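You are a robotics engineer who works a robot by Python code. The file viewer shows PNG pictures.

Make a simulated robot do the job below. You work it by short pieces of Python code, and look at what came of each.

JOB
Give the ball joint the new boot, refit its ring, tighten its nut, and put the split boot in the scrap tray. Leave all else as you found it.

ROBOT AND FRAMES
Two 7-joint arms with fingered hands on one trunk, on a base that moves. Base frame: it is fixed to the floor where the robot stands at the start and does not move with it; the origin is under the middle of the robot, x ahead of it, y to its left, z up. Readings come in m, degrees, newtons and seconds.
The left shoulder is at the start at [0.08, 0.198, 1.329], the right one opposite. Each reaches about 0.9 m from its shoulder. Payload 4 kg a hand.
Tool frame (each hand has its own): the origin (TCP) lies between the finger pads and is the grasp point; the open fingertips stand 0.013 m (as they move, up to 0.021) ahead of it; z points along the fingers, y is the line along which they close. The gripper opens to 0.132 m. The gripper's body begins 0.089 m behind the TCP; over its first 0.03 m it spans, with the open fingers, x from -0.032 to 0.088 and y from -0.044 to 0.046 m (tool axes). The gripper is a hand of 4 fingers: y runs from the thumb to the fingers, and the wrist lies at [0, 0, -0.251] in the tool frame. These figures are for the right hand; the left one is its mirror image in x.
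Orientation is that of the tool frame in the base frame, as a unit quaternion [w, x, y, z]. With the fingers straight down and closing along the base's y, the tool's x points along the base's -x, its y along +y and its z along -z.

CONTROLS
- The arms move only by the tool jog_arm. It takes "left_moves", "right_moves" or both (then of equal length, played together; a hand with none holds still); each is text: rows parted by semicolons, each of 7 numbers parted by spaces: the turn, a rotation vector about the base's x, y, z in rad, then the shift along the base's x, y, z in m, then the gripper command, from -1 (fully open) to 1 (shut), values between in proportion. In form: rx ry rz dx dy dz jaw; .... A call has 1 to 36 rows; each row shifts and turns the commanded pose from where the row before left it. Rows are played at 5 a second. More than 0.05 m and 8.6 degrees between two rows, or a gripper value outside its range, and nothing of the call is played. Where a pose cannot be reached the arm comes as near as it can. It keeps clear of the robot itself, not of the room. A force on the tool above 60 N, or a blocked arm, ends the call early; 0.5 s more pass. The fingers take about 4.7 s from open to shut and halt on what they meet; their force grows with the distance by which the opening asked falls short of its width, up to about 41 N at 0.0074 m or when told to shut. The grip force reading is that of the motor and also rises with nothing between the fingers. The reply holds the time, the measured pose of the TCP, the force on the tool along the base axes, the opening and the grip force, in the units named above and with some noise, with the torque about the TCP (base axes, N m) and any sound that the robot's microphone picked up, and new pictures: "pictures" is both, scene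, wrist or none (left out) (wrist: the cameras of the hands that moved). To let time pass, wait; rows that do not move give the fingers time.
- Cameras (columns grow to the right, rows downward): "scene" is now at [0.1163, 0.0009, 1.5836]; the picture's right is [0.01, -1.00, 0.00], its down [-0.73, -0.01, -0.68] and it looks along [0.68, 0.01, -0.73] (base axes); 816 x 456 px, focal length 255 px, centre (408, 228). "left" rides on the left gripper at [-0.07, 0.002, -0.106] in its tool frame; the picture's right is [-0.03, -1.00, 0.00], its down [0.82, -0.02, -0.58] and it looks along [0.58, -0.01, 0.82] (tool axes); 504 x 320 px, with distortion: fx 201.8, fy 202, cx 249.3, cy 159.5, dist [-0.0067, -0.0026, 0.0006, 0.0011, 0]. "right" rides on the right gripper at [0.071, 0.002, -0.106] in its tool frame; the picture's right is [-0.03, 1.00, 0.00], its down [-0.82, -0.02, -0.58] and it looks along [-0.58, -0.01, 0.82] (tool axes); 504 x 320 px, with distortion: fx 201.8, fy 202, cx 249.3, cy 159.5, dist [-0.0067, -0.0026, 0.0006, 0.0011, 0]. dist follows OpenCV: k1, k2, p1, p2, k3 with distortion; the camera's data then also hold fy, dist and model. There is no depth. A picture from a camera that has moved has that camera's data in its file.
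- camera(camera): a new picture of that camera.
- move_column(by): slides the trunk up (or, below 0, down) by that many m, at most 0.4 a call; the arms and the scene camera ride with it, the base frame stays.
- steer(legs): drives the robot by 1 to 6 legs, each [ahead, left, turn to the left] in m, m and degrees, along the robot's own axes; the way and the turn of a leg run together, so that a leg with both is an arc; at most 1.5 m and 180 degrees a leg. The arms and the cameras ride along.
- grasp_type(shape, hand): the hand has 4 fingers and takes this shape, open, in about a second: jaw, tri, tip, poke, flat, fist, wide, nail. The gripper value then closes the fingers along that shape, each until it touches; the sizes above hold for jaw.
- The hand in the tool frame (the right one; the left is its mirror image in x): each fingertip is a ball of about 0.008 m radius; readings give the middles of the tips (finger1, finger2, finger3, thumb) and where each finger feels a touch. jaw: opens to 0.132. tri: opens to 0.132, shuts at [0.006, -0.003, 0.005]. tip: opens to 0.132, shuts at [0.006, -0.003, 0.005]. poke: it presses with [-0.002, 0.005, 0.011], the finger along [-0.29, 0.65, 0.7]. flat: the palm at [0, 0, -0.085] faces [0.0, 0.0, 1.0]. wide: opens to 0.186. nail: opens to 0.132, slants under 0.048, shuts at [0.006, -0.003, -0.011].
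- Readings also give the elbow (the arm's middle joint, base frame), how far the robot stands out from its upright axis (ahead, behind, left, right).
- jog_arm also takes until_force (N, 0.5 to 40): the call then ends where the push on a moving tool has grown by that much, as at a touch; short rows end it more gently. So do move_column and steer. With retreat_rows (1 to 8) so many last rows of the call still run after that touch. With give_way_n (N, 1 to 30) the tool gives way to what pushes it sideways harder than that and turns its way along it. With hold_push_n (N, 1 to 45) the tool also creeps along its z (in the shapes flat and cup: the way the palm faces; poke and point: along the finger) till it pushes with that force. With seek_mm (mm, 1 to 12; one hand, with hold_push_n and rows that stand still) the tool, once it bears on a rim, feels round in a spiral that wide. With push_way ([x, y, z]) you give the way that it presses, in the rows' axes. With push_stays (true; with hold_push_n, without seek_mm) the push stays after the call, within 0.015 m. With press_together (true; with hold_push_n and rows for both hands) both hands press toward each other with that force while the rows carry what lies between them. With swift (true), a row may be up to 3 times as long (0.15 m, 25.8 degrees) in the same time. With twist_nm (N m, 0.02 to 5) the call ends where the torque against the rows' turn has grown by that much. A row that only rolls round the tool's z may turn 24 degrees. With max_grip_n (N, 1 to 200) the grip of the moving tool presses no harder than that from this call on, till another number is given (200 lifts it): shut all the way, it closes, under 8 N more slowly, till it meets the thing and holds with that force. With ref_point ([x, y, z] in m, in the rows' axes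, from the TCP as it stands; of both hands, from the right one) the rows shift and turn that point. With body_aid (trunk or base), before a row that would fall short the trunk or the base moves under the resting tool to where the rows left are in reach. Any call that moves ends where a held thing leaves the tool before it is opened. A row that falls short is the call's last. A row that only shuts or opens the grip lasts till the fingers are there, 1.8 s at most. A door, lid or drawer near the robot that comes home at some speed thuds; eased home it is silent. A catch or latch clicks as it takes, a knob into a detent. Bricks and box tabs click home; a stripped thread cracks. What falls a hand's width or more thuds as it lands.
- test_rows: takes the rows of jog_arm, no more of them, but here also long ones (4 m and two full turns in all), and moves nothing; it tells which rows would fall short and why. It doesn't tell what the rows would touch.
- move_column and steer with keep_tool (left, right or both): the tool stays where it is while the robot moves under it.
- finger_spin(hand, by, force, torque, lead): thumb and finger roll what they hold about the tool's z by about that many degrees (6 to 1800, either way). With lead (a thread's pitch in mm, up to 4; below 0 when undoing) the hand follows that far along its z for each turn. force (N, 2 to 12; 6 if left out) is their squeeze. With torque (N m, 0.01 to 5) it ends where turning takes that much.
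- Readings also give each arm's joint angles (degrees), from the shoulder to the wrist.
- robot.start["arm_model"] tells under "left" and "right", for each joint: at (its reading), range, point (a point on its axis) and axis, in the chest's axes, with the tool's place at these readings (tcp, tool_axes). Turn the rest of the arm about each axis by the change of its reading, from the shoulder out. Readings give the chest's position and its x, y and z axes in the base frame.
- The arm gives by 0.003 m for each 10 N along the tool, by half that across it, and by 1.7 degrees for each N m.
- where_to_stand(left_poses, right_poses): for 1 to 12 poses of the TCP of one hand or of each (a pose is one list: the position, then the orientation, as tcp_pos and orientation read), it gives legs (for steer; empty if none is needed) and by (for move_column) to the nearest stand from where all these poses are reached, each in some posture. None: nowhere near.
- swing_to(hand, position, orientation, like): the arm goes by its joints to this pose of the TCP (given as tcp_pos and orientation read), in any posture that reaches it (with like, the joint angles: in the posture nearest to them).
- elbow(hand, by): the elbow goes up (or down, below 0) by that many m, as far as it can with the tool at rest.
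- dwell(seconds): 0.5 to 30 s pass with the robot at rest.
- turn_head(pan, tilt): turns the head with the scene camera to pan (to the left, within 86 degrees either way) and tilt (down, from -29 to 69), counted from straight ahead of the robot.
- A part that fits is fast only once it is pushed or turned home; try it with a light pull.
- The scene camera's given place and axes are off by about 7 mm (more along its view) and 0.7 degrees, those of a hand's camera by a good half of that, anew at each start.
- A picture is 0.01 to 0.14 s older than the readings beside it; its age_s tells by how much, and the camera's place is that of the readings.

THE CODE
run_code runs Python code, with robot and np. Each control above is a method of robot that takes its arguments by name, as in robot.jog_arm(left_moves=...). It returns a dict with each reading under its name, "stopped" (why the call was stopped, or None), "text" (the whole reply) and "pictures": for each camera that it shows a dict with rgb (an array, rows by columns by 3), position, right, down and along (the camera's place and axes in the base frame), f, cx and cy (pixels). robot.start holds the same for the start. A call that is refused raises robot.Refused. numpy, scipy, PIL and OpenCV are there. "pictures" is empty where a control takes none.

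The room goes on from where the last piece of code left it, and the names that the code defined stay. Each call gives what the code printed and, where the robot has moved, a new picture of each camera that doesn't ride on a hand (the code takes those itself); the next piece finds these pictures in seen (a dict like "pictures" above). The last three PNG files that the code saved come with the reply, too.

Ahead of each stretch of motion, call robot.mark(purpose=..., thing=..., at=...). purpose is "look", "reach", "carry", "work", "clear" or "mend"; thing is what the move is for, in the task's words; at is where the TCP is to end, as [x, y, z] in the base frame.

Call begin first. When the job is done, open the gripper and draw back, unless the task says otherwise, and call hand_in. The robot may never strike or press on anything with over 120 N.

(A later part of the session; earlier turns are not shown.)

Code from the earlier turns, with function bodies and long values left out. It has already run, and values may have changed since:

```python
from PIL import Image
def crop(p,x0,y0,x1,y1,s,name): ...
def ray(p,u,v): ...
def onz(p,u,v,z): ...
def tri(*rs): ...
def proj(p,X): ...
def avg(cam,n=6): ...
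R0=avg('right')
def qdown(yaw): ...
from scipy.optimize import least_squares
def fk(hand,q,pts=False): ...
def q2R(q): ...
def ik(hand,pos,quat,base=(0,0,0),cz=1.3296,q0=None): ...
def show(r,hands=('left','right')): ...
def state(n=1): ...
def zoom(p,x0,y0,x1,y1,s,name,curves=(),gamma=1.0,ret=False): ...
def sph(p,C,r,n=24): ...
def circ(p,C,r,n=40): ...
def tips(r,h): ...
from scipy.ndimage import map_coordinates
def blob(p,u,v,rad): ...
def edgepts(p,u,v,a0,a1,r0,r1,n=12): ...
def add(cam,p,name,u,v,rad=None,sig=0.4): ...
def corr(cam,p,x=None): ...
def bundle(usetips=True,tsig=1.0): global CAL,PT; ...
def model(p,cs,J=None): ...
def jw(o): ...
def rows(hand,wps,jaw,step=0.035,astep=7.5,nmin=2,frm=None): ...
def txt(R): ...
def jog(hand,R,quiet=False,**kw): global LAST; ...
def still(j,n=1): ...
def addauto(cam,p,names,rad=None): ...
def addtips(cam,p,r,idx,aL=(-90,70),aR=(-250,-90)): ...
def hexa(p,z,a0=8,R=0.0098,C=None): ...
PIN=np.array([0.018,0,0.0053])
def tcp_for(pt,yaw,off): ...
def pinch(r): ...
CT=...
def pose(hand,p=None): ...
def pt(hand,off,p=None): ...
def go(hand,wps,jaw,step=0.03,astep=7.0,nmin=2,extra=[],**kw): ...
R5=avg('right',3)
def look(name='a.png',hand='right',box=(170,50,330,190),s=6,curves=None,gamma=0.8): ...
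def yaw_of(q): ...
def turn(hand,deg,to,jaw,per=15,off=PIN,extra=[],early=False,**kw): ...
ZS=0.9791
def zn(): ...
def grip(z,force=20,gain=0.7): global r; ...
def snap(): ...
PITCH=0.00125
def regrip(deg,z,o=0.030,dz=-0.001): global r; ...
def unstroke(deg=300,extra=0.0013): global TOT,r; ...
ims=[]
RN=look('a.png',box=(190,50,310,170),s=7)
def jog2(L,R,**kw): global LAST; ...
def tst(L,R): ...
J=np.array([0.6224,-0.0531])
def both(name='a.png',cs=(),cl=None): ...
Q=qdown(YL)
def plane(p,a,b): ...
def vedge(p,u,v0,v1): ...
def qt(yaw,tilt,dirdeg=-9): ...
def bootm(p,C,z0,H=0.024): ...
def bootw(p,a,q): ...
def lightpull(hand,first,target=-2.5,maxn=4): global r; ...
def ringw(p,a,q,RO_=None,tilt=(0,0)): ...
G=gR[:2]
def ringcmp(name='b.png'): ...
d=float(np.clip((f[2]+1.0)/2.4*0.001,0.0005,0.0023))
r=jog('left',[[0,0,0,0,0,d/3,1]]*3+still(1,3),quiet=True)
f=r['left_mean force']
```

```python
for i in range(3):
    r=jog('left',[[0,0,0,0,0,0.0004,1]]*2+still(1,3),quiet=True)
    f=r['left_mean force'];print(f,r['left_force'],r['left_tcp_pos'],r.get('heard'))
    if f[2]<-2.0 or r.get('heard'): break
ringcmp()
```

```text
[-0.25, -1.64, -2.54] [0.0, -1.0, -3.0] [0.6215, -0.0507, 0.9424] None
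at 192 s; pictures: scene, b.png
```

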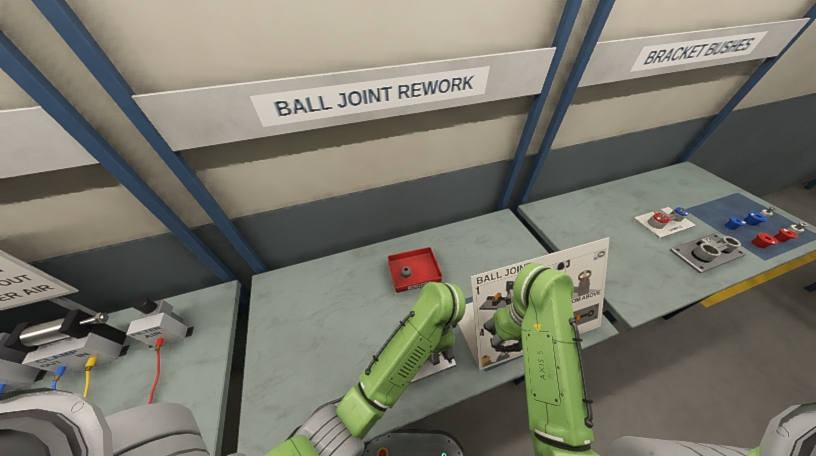

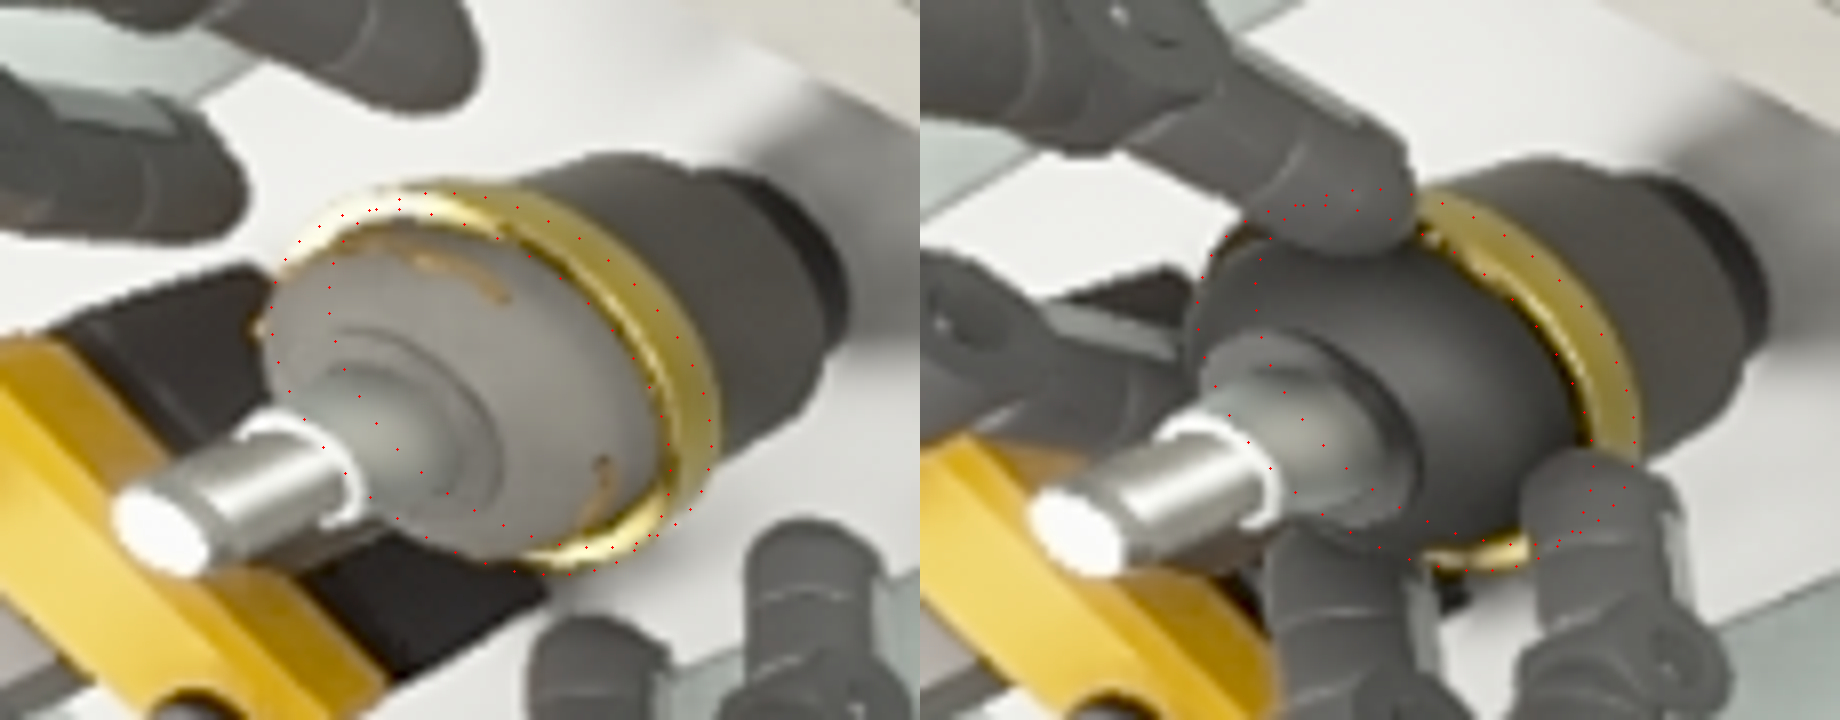

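```python
LP=np.array([0.72,0.125,1.015])
robot.mark(purpose='clear',thing='ring of the ball joint',at=list(LP))
r=jog('left',[[0,0,0,0,0,-0.0012,1],[0,0,0,0,0,0,jw(0.055)]],quiet=True); print(r.get('left_touch'),r.get('heard'))
ringcmp('c.png')
Lr=rows('left',[([*G,0.998],Q),([G[0]+0.012,G[1]+0.022,1.012],qdown(94)),(LP,qdown(62))],jw(0.07),step=0.028,frm=pose('left'))
QNut=qdown(187); gT=tcp_for([0.6228,-0.0528,0.996],187,PIN)
Rr=still(1,5)+rows('right',[([gT[0]-0.004,gT[1]-0.025,1.012],qdown(184)),(gT,QNut)],1,step=0.022,frm=pose('right'))
t=tst(Lr,Rr);print(t)
if t.startswith('every'):
    robot.mark(purpose='carry',thing='nut of the ball joint',at=list(gT-[0,0,0.023]))
    r=jog2(Lr,Rr); print(pose('right'),pt('right',PIN))
    RN2=look('a.png',box=(190,50,310,170),s=7,curves=lambda p:[circ(p,[*J,ZS],0.0042)]); LN_=look('b.png','left',box=(0,0,504,320),s=2.5);
```

```text
None None
every row is in reach

every row is in reach
left fingertips at the last pose, as now bent (base frame): [[0.694, 0.158, 1.01], [0.677, 0.126, 1.01], [0.741, 0.092, 1.01], [0.757, 0.125, 1.01]]
right fingertips at the last pose, as now bent (base frame): [[0.622, -0.064, 0.996], [0.586, -0.063, 0.997], [0.584, -0.053, 0.997], [0.619, -0.038, 0.996]]
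stopped: None t 197.6
left tcp_pos=[0.7178, 0.1258, 1.0147] orientation=[-0.001, -0.516, 0.856, 0.0] force=[-0.3, -0.8, 0.7] ft_torque=[-0.01, 0.01, 0.01] opening=0.0695 gripper_force=0.0 joint angles=[-10.1, -33.1, 74.4, 73.0, 116.7, 151.8, -69.2]
right tcp_pos=[0.603, -0.0537, 1.0016] orientation=[0.001, 0.998, 0.063, -0.002] force=[-0.3, -0.6, 0.3] ft_torque=[-0.02, 0.01, 0.01] opening=0.0091 gripper_force=20.5 joint angles=[-27.7, -47.7, 79.3, 78.8, 123.5, 143.3, -137.9]
   right_touch : [[0.0177, 0.0069, 0.0045], None, None, [0.0181, -0.0098, 0.0054]]
   left joints allow a turn about the tool's z of : [110.0, -250.0]
   right joints allow a turn about the tool's z of : [320.0, -40.0]
(array([ 0.6051, -0.054 ,  1.0016]), array([ 0.0004,  0.9981,  0.0621, -0.0015])) [ 0.623  -0.0518  0.9963]
at 198 s; pictures: scene, c.png, a.png, b.png
```

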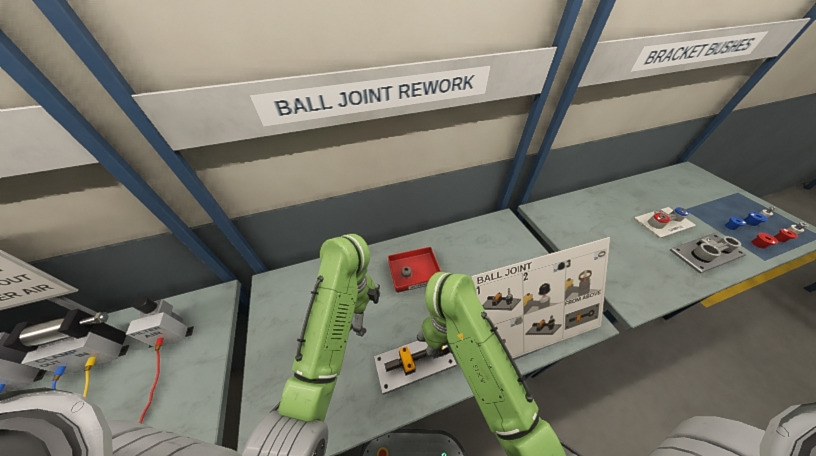

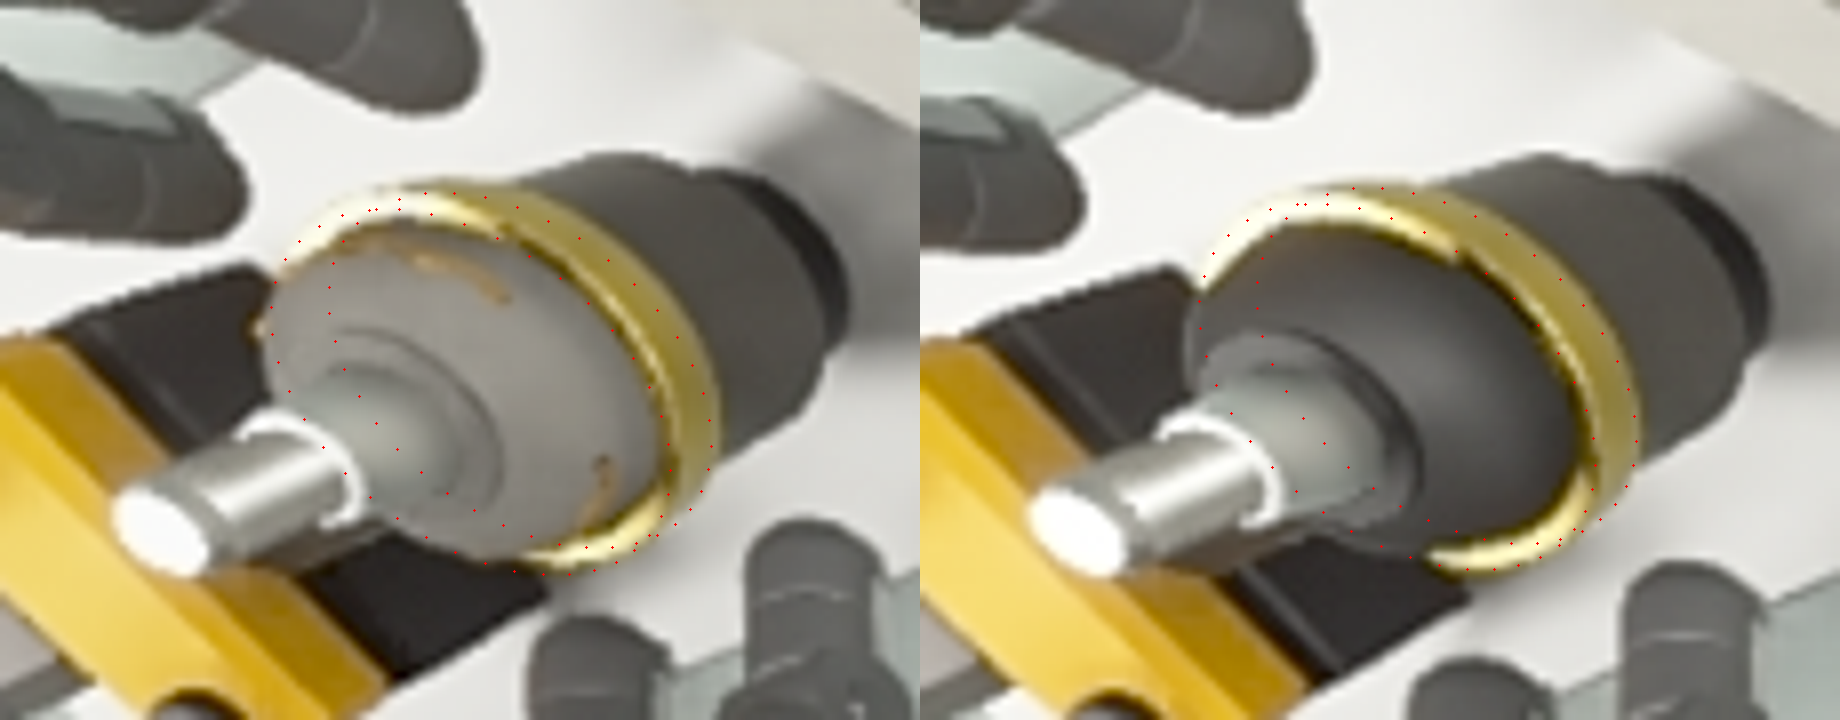

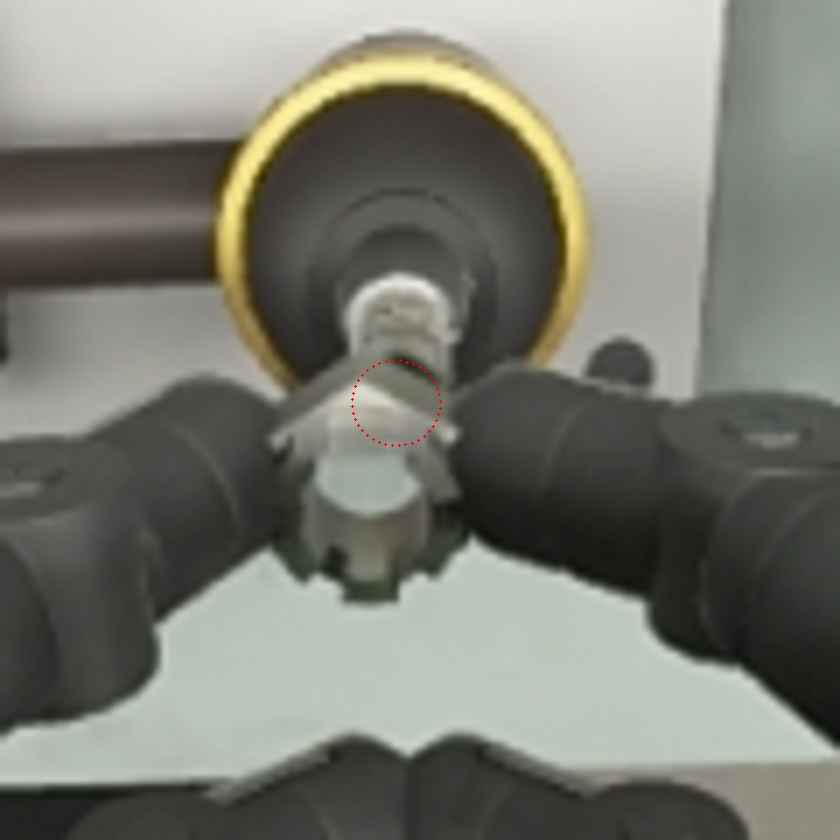

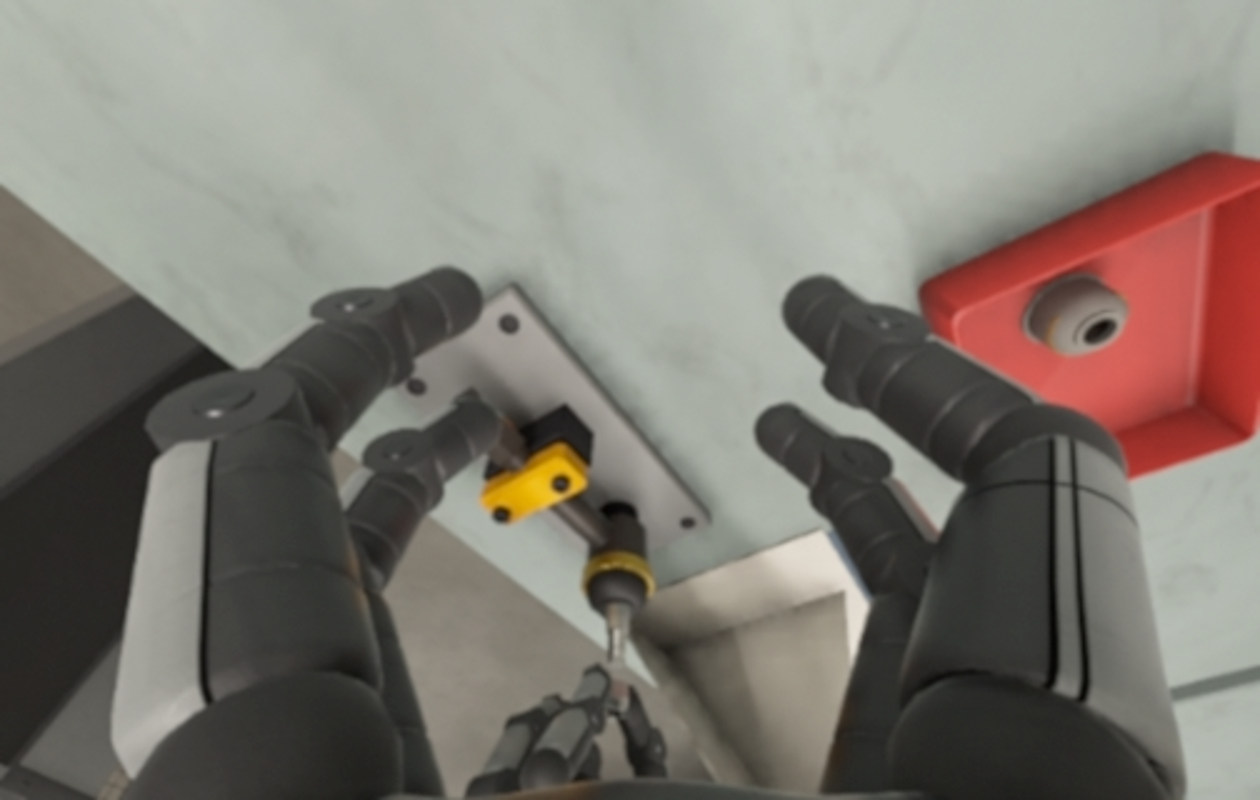

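```python
c_,rt_,al_=CT['right']
TC=corr('right',dict(R0,position=c_,right=rt_,along=al_,down=np.cross(al_,rt_)))
def ringfit(img,x0,y0,s,C0):
    a=np.array(img,float); yel=np.clip((a[:,:,0]+a[:,:,1])/2-a[:,:,2],0,None)
    C=np.array(C0,float)
    for it in range(3):
        E=[]
        for t in np.radians(np.linspace(-95,95,39)):
            rs=np.linspace(0.016,0.026,101)
            uv=proj(TC,C+np.stack([rs*np.cos(t),rs*np.sin(t),0*rs],1))
            v=map_coordinates(yel,[(uv[:,1]+.5-y0)*s-.5,(uv[:,0]+.5-x0)*s-.5],order=1)
            w=np.clip(v-0.6*v.max(),0,None)>0
            E.append(uv[w].mean(0))
        def f(x): return [np.linalg.norm(onz(TC,*e,x[2])[:2]-x[:2])-0.0203 for e in E]
        C=least_squares(f,C,loss='soft_l1',f_scale=0.0002,x_scale=0.001).x
    return C
Coff=ringfit(ims[1],205,60,6,[0.018,-0.001,0.047])
def ringnow():
    p=avg('right',4); return ringfit(np.array(zoom(p,195,45,295,150,6,None,[],0.8)),195,45,6,[0.018,0,pose('right')[0][2]-0.934])
Cn=ringnow(); print(Coff,Cn,ringfit(np.array(zoom(RN,195,45,295,150,6,None,[],0.8)),195,45,6,[0.018,0,0.074]))
a,q=pose('right'); print('shift',q2R(q).apply((Cn-Coff)*[1,1,0]))
zoom(LN_,215,215,280,300,10,'a.png',[circ(LN_,[*J,ZS],0.005)]);
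```

```text
[ 0.0185 -0.0002  0.042 ] [0.0199 0.0015 0.0631] [0.0183 0.0005 0.0687]
shift [ 0.0016 -0.0015 -0.    ]
at 198 s; pictures: a.png
```

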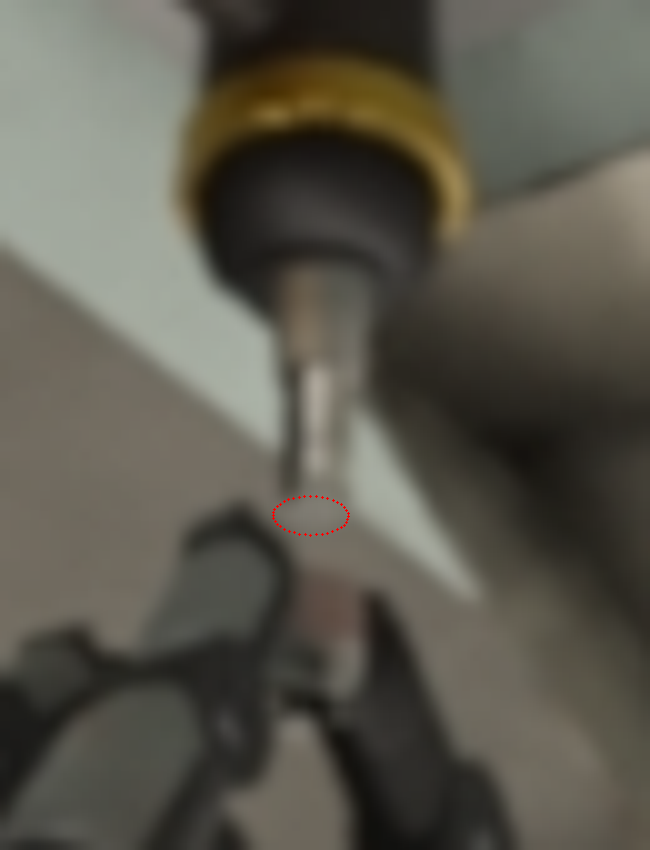

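```python
r=jog('right',[[0,0,0,0.0006,-0.0007,-0.0035,1]]*2)
Cn=ringnow(); a,q=pose('right'); print(Cn,'shift',q2R(q).apply((Cn-Coff)*[1,1,0]),pt('right',PIN),q)
RN2=look('a.png',box=(190,50,310,170),s=7)
```

```text
stopped: None t 198.4
right tcp_pos=[0.6052, -0.0563, 0.9946] orientation=[0.001, 0.998, 0.063, -0.002] force=[0.6, -0.2, -0.5] ft_torque=[0.01, 0.04, 0.0] opening=0.0091 gripper_force=20.2 joint angles=[-27.4, -46.6, 77.6, 78.8, 124.6, 141.9, -137.1]
   right_touch : [[0.0178, 0.007, 0.0051], None, None, [0.0178, -0.0093, 0.0051]]
   right joints allow a turn about the tool's z of : [320.0, -40.0]
 tips [[0.0187, 0.0123, 0.0048], [-0.0184, 0.0052, 0.0044], [-0.0181, -0.0042, 0.0041], [0.018, -0.0155, 0.0048]]
[0.0182 0.0001 0.0562] shift [-0.0002 -0.0003  0.    ] [ 0.6239 -0.0531  0.9884] [ 0.0008  0.9981  0.0621 -0.0014]
at 198 s; pictures: scene, a.png
```

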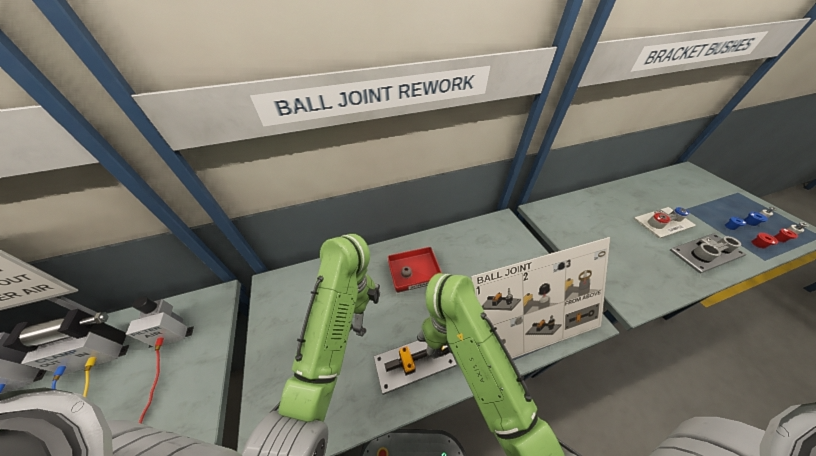

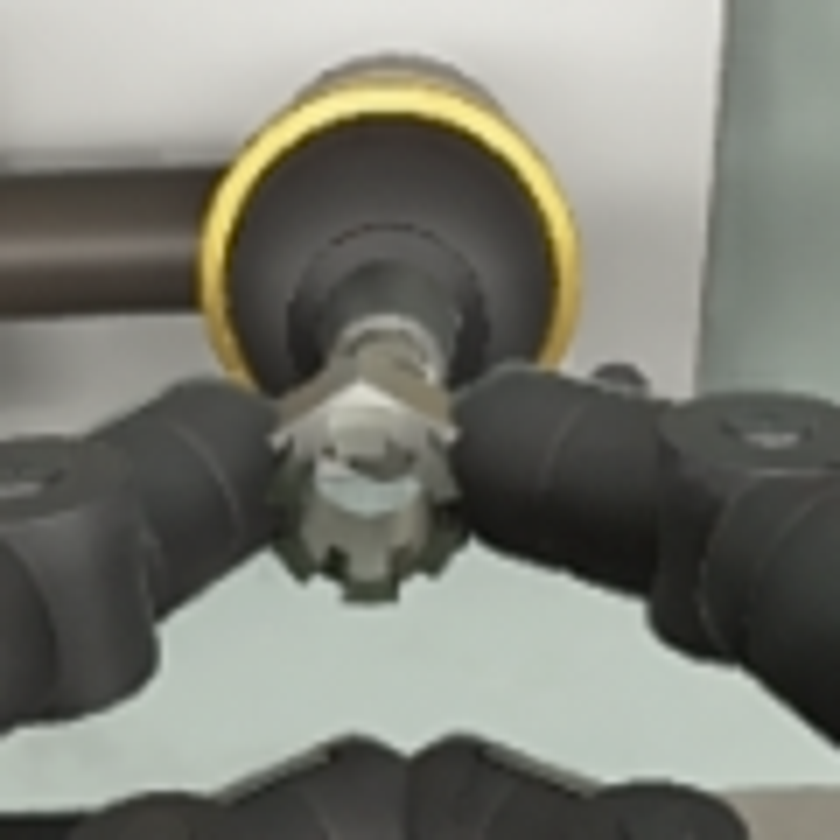

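```python
r=jog('right',[[0,0,0,0,-0.0003,-0.002,1]]+[[0,0,0,0,0,-0.002,1]]*9,until_force=4)
Cn=ringnow(); a,q=pose('right'); print(Cn,'shift',q2R(q).apply((Cn-Coff)*[1,1,0]),pt('right',PIN),q)
RN2=look('a.png',box=(190,50,310,170),s=7)
```

```text
stopped: stopped in row 10 (right hand): the force on the tool changed by as much as was asked; the commanded pose now lies on the row's line, as far along as the tool got t 201.2
right tcp_pos=[0.605, -0.057, 0.9778] orientation=[0.001, 0.998, 0.062, -0.002] force=[-1.0, -0.5, 0.3] ft_torque=[0.0, -0.02, 0.0] opening=0.0092 gripper_force=20.3 joint angles=[-27.2, -45.1, 73.7, 79.5, 127.0, 138.5, -134.7]
   right_touch : [[0.0182, 0.0071, 0.006], None, None, [0.0175, -0.01, 0.0051]]
   right joints allow a turn about the tool's z of : [320.0, -40.0]
   stopped in row 10 (right hand) : the force on the tool changed by as much as was asked; the commanded pose now lies on the row's line, as far along as the tool got
 tips [[0.0187, 0.0123, 0.0048], [-0.0184, 0.0052, 0.0044], [-0.0181, -0.0042, 0.0041], [0.0177, -0.0141, 0.005]]
[ 0.0184 -0.0008  0.0398] shift [-0.0001  0.0006 -0.    ] [ 0.623  -0.0525  0.9719] [ 0.0006  0.9981  0.062  -0.0017]
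at 201 s; pictures: scene, a.png
```

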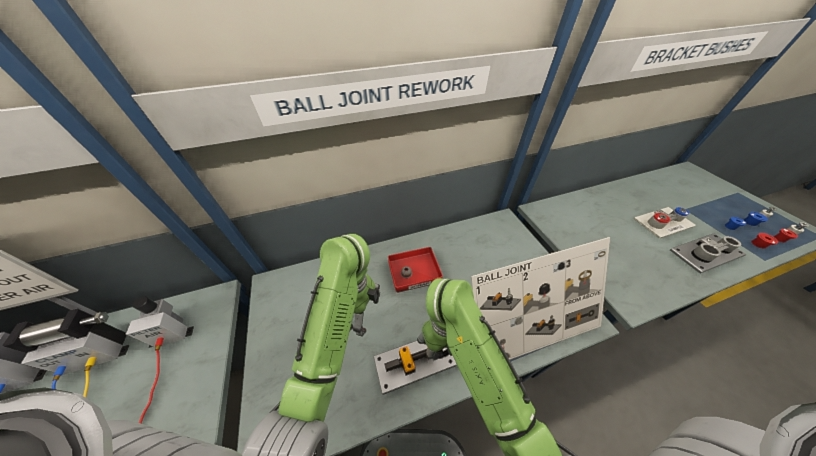

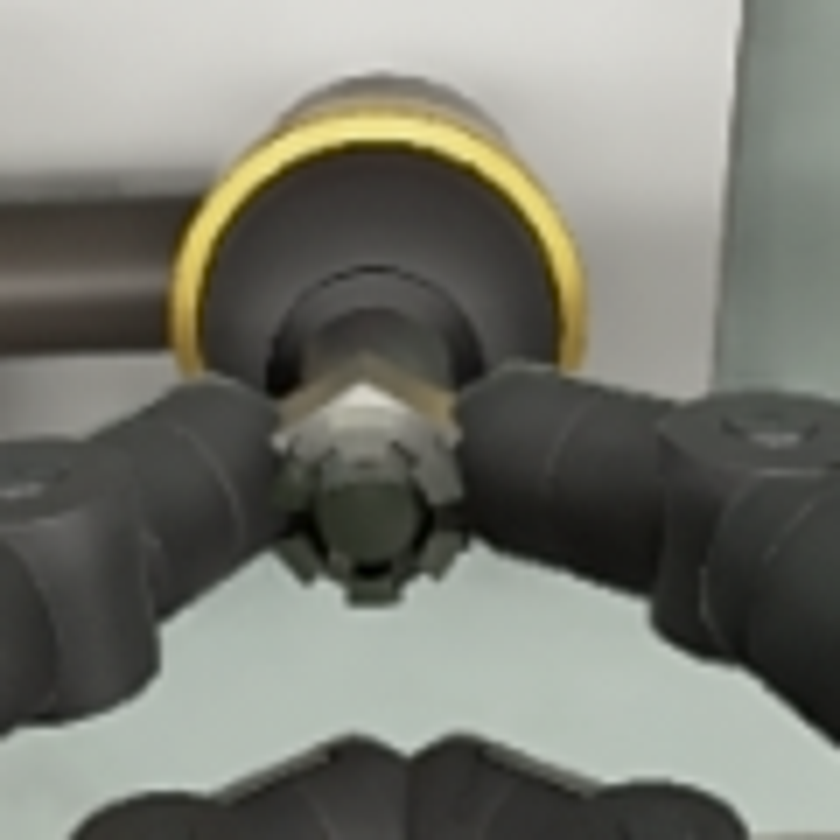

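```python
IN=0.0
def instroke(deg=300,pre=0.0,tw=0.25):
    global r,IN
    a,q=pose('right'); o=q2R(q).apply(PIN); n=int(np.ceil(deg/8.4)); y0=yaw_of(q)
    robot.mark(purpose='work',thing='nut of the ball joint',at=list(tcp_for(a+o-[0,0,deg/360*PITCH],y0-deg,PIN)))
    R=[[0,0,-np.radians(deg/n),0,0,-deg/360*PITCH/n-(pre/2 if i<2 else 0),1] for i in range(n)]
    r=jog('right',R,ref_point=[float(v) for v in o],twist_nm=tw,quiet=True)
    y1=yaw_of(pose('right')[1]); IN+=(y0-y1+10)%360-10
    print('IN',round(IN),r['stopped'],round(y1,1),pt('right',PIN),r['right_force'],r['right_ft_torque'],r.get('heard'),r['right_joint angles'],r.get('right_touch'))
ims=[]
instroke(300,0.001); snap(); print(ringnow())
RN2=look('a.png',box=(190,50,310,170),s=7)
```

```text
IN 300 None -112.8 [ 0.6229 -0.0527  0.97  ] [0.8, 1.5, 1.4] [0.02, 0.0, 0.03] None [-24.1, -22.8, 38.8, 102.3, 104.8, 165.0, 139.7] [[0.0177, 0.0086, 0.0055], None, None, [0.0179, -0.0101, 0.0049]]
[ 0.0182 -0.0006  0.04  ]
at 209 s; pictures: scene, a.png
```

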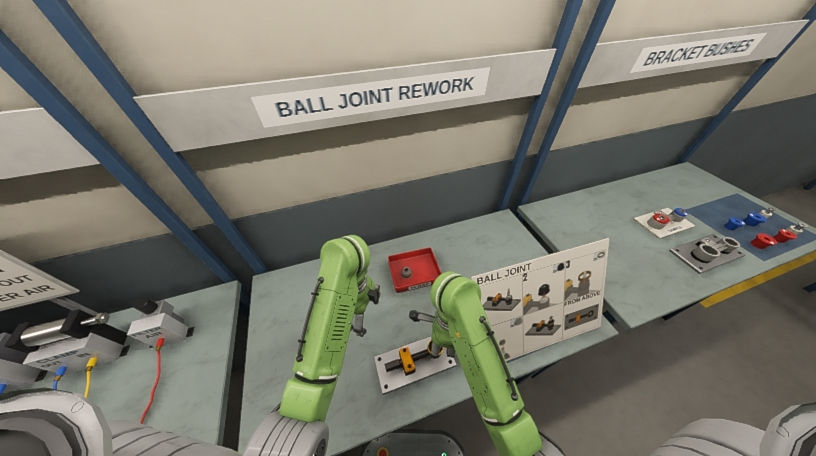

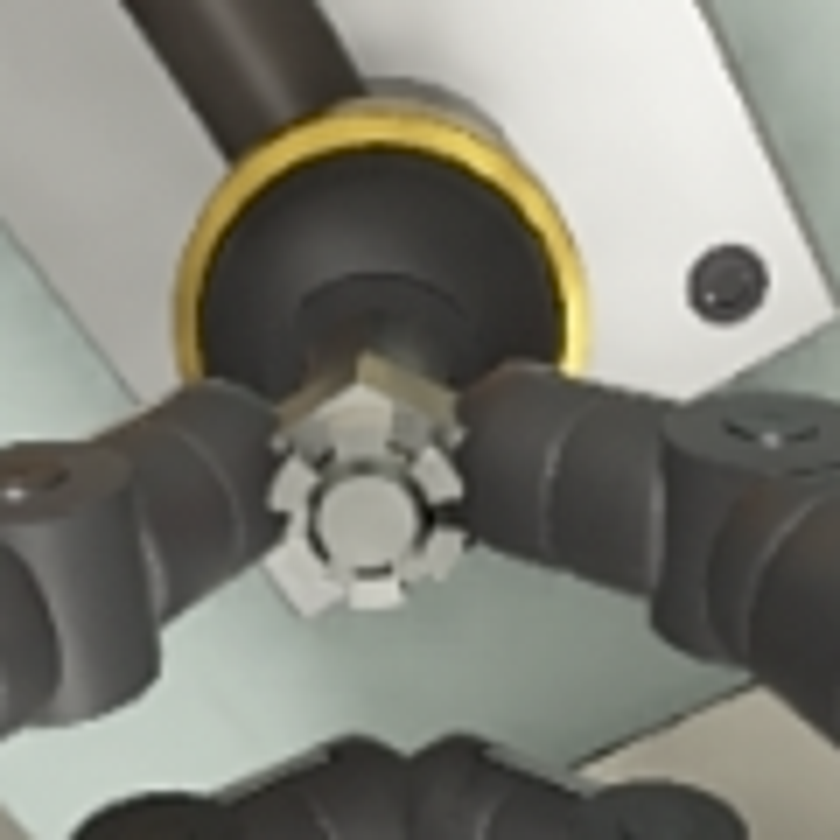

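```python
def zin(): return max(0.966,0.966+(1500-IN)/360*PITCH)
def rewind(deg=300,o=0.030):
    global r
    a,q=pose('right'); y=yaw_of(q)+deg
    robot.mark(purpose='reach',thing='nut of the ball joint',at=list(tcp_for([*J,zin()],y,PIN)))
    r=jog('right',still(jw(o)),quiet=True)
    p=pt('right',PIN); to=p+0.3*(np.array([0.6228,-0.0529,zin()+0.001])-p)
    r=turn('right',deg,to,jw(o),per=20,swift=True,quiet=True)
    C=ringnow(); print('wound',r['stopped'],round(yaw_of(pose('right')[1]),1),pt('right',PIN),C,r['right_force'],r['right_joint angles'],r.get('right_touch'),r.get('heard'))
    return C
def gripv(C,force=20,gain=0.7):
    global r
    a,q=pose('right')
    want=np.array([0.0183,0.0002,0.0400-(1500-IN>0)*(min(IN,1500))/360*PITCH])
    d=q2R(q).apply(C-want)*[gain,gain,0.5]
    r=jog('right',[[0,0,0,*d,jw(0.022)]]+still(1),max_grip_n=force,quiet=True)
    print('grip',r['stopped'],pt('right',PIN),ringnow(),r['right_force'],r['right_gripper_force'],r.get('right_touch'))
C=rewind(); snap()
if not r['stopped'] and np.linalg.norm(C[:2]-[0.0183,0])<0.004:
    gripv(C); snap(); instroke(300,0.0007); snap(); print(ringnow())
Image.fromarray(np.hstack(ims)).save('a.png')
```

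```text
wound None -172.9 [ 0.6237 -0.0541  0.9694] [ 0.0186 -0.0002  0.0382] [-0.3, -0.2, -0.3] [-27.2, -50.2, 81.6, 72.2, 132.6, 130.7, -129.4] None None
grip None [ 0.6239 -0.0518  0.9697] [ 0.0186 -0.0003  0.038 ] [0.2, -0.7, 0.3] 19.9 [[0.0186, 0.0079, 0.0034], None, None, [0.0181, -0.0091, 0.0039]]
IN 600 None -112.8 [ 0.6231 -0.052   0.9681] [0.2, 1.3, 0.2] [-0.03, -0.01, 0.06] None [-24.1, -22.0, 36.7, 103.6, 104.9, 164.8, 139.9] [[0.0187, 0.0084, 0.0043], None, None, [0.0181, -0.0089, 0.0037]]
[ 0.0186 -0.0003  0.0385]
at 224 s; pictures: scene, a.png
```

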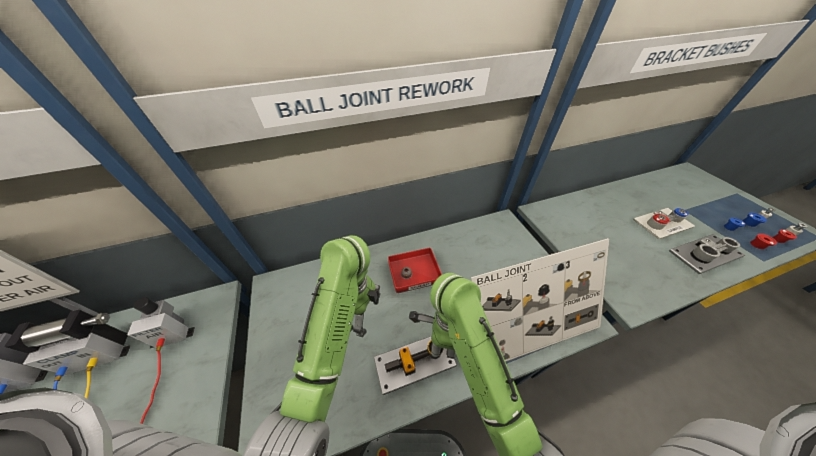

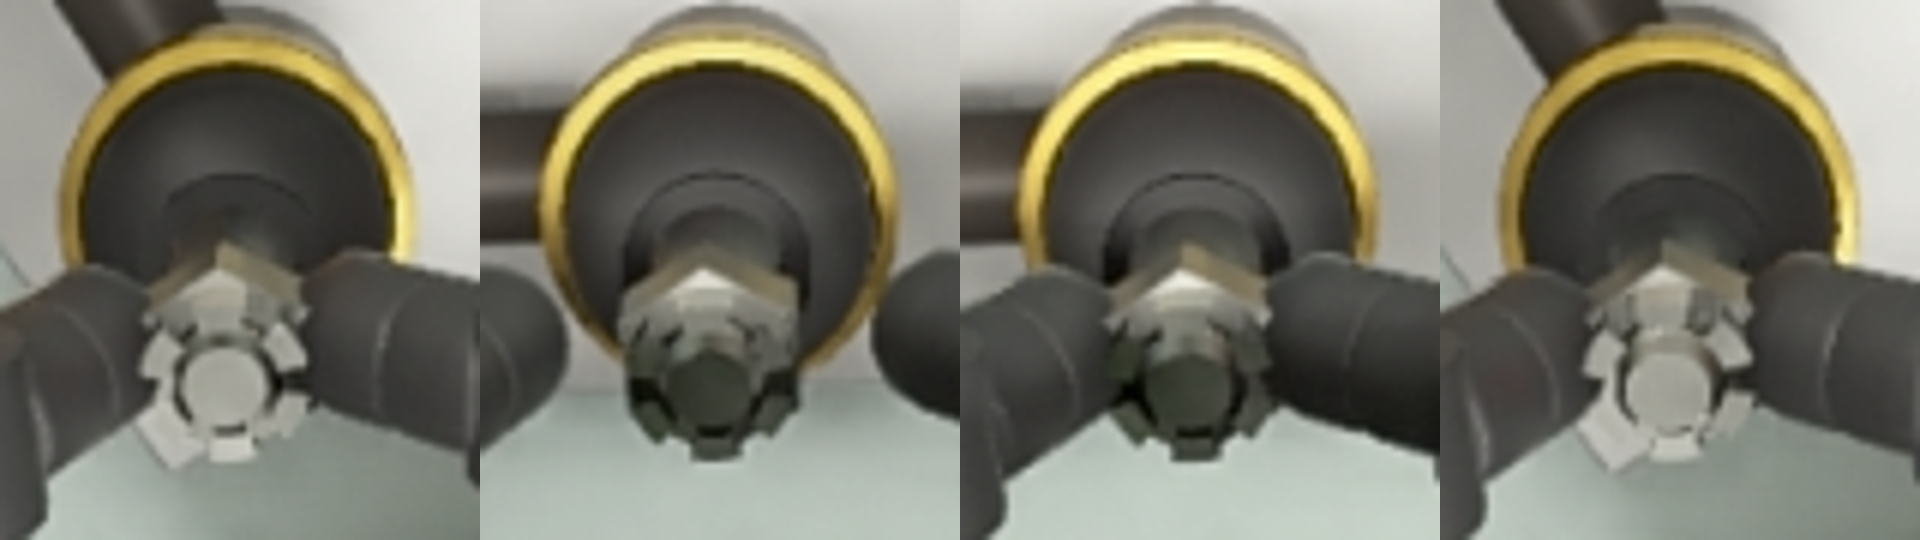

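```python
ims=[]
for k in range(2):
    C=rewind(); snap()
    if r['stopped'] or np.linalg.norm(C[:2]-[0.0183,0])>0.004: break
    gripv(C); instroke(300,0.0003); snap(); print(ringnow())
    if r['stopped'] or r.get('heard'): break
Image.fromarray(np.hstack(ims)).save('a.png')
```

```text
wound None -172.6 [ 0.6237 -0.0521  0.9697] [0.0184 0.0007 0.0381] [-0.5, -0.4, -0.5] [-27.4, -51.3, 83.5, 70.9, 133.3, 129.6, -128.8] None None
grip None [ 0.6235 -0.0535  0.9689] [ 0.0186 -0.0005  0.038 ] [0.8, -0.2, -0.3] 19.9 [[0.0178, 0.0083, 0.0036], None, None, [0.0181, -0.0096, 0.0037]]
IN 900 None -112.7 [ 0.6228 -0.053   0.9682] [-0.1, 0.1, 0.2] [-0.01, 0.0, 0.01] None [-24.4, -20.3, 33.6, 104.9, 104.6, 164.9, 139.8] [[0.0179, 0.008, 0.0044], None, None, [0.0177, -0.0096, 0.0041]]
[ 0.0186 -0.0006  0.0385]
wound None -172.5 [ 0.6245 -0.0543  0.9694] [ 0.0187 -0.0002  0.0376] [-0.4, -0.3, -0.4] [-27.3, -50.1, 81.4, 71.0, 133.7, 128.6, -128.3] None None
grip None [ 0.6244 -0.0536  0.9688] [ 0.0184 -0.0006  0.0372] [-0.6, 0.9, -0.8] 20.1 [[0.0179, 0.0083, 0.0031], None, None, [0.0185, -0.008, 0.0035]]
IN 1199 None -112.4 [ 0.6228 -0.0519  0.9664] [1.3, 0.6, -1.3] [-0.02, -0.02, 0.05] None [-24.3, -18.9, 30.7, 106.4, 104.6, 164.9, 139.5] [[0.0185, 0.0076, 0.0041], None, None, [0.0177, -0.0088, 0.0035]]
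[ 0.0186 -0.0006  0.0381]
at 253 s; pictures: scene, a.png
```

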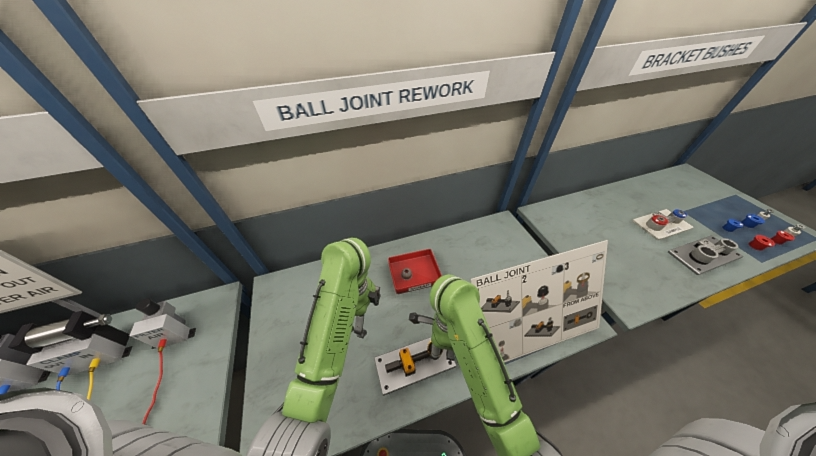

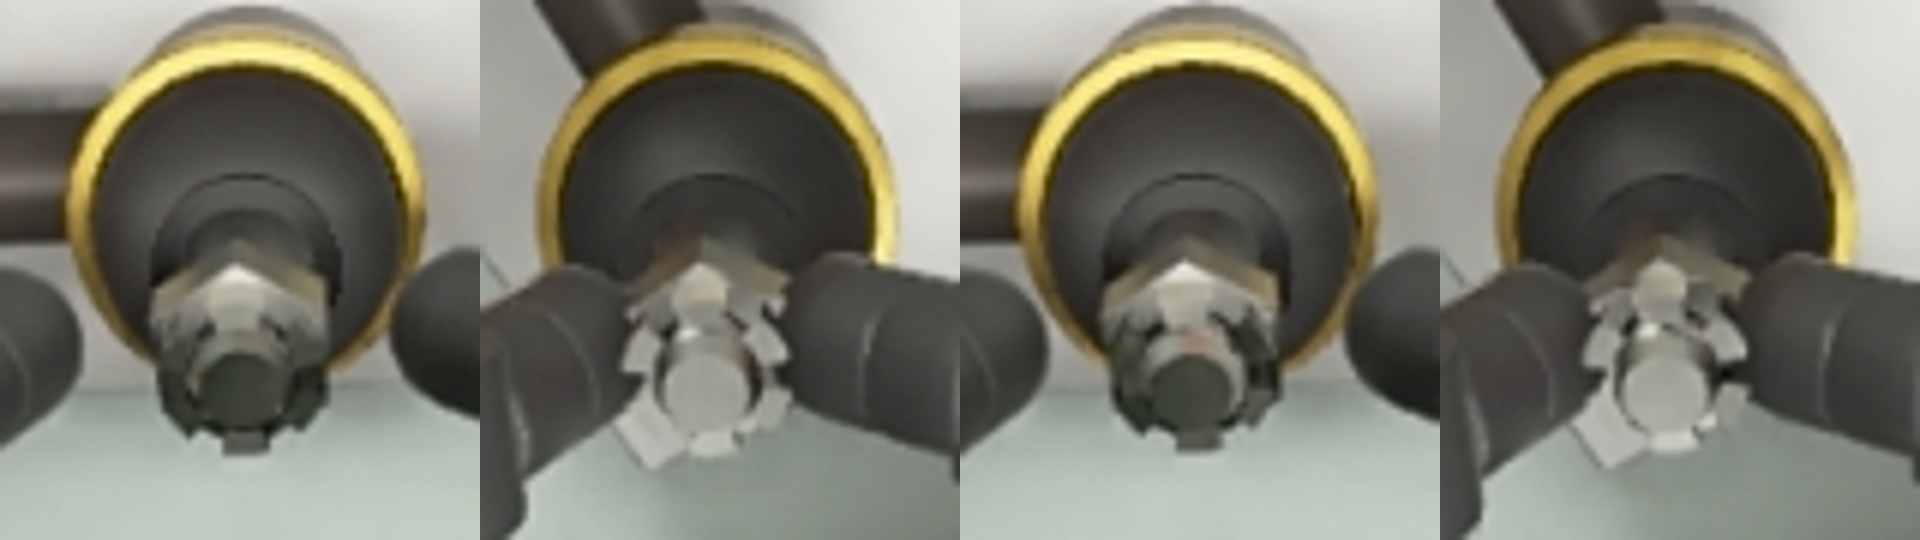

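```python
ims=[]
C=rewind(); snap()
def slowturn(deg,per,tw,tail=0):
    global r,IN
    a,q=pose('right'); o=q2R(q).apply(PIN); n=int(np.ceil(deg/per)); y0=yaw_of(q)
    robot.mark(purpose='work',thing='nut of the ball joint',at=list(tcp_for(a+o,y0-deg,PIN)))
    R=[[0,0,-np.radians(deg/n),0,0,-deg/360*PITCH/n,1] for i in range(n)]+still(1,tail)
    r=jog('right',R,ref_point=[float(v) for v in o],twist_nm=tw,quiet=True)
    a,q=pose('right');y1=yaw_of(q); IN+=(y0-y1+10)%360-10
    o=q2R(q).apply(PIN); F=np.array(r.get('right_mean force',r['right_force']))
    tz=r['right_ft_torque'][2]-np.cross(o,F)[2]
    print('IN',round(IN),r['stopped'],'yaw',round(y1,1),pt('right',PIN),F,r['right_ft_torque'],'tz',round(tz,3),r.get('heard'),r.get('right_touch'))
    return tz
if not r['stopped'] and np.linalg.norm(C[:2]-[0.0183,0])<0.004:
    gripv(C,force=32); snap()
    slowturn(180,5,0.15); snap(); print(ringnow())
Image.fromarray(np.hstack(ims)).save('a.png')
```

```text
wound None -172.3 [ 0.6232 -0.0525  0.9684] [ 0.0186 -0.0003  0.0369] [0.4, -0.2, -0.5] [-27.2, -51.1, 83.1, 69.4, 134.9, 127.0, -127.6] None None
grip None [ 0.6233 -0.052   0.9681] [0.0184 0.0001 0.0368] [-0.4, 1.5, 0.7] 31.2 [[0.0177, 0.0079, 0.0028], None, None, [0.0179, -0.0094, 0.0023]]
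IN 1379 None yaw 7.4 [ 0.6215 -0.0547  0.9703] [-2.5 -2.8  6.5] [-0.01, 0.13, 0.04] tz -0.004 None [[0.0177, 0.0078, 0.004], None, None, [0.0191, -0.0066, 0.0036]]
[0.0188 0.0007 0.0391]
at 267 s; pictures: scene, a.png
```

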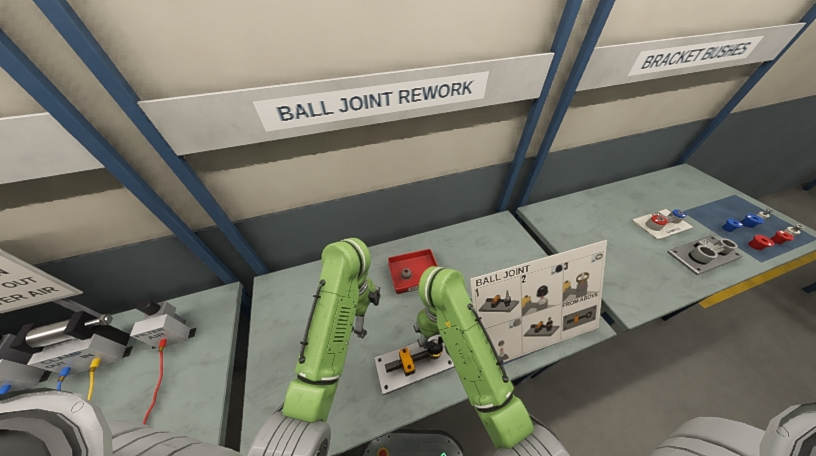

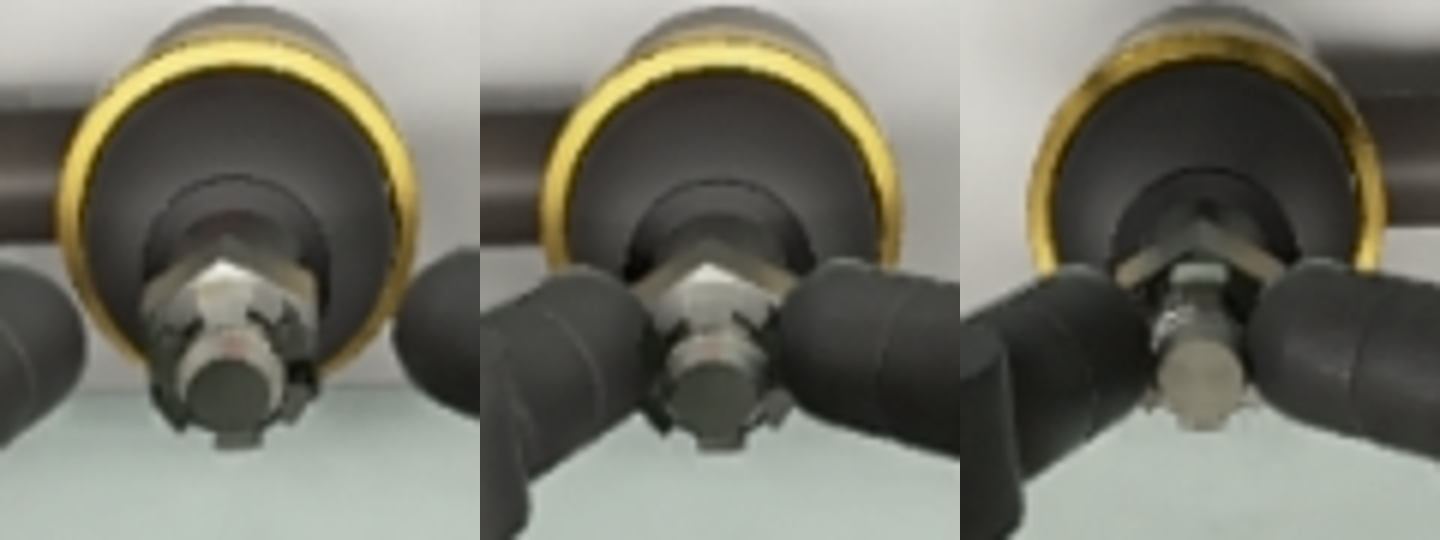

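```python
ims=[]
print(r['right_fingertips'],r['right_opening'])
robot.mark(purpose='mend',thing='nut of the ball joint',at=list(tcp_for([*J,0.9645],7.4,PIN)))
r=jog('right',still(jw(0.030)),quiet=True)
C=ringnow(); print(C,pt('right',PIN),r['right_force'],r.get('right_touch')); snap()
print('orig',ringfit(np.array(zoom(R5,195,45,295,150,6,None,[],0.8)),195,45,6,[0.018,0,0.04]))
ims.append(np.array(zoom(R5,205,60,285,150,6,None,[],0.8)))
Image.fromarray(np.hstack(ims)).resize((1920,1080),Image.BICUBIC).save('a.png')
```

```text
[[0.0181, 0.0116, 0.0031], [-0.0178, 0.0054, -0.0005], [-0.0186, -0.0042, -0.001], [0.0174, -0.0122, 0.0032]] 0.017
[0.0199 0.0009 0.0386] [ 0.623  -0.0546  0.9703] [-0.3, -0.4, 0.2] None
orig [0.0203 0.0007 0.0368]
at 269 s; pictures: scene, a.png
```

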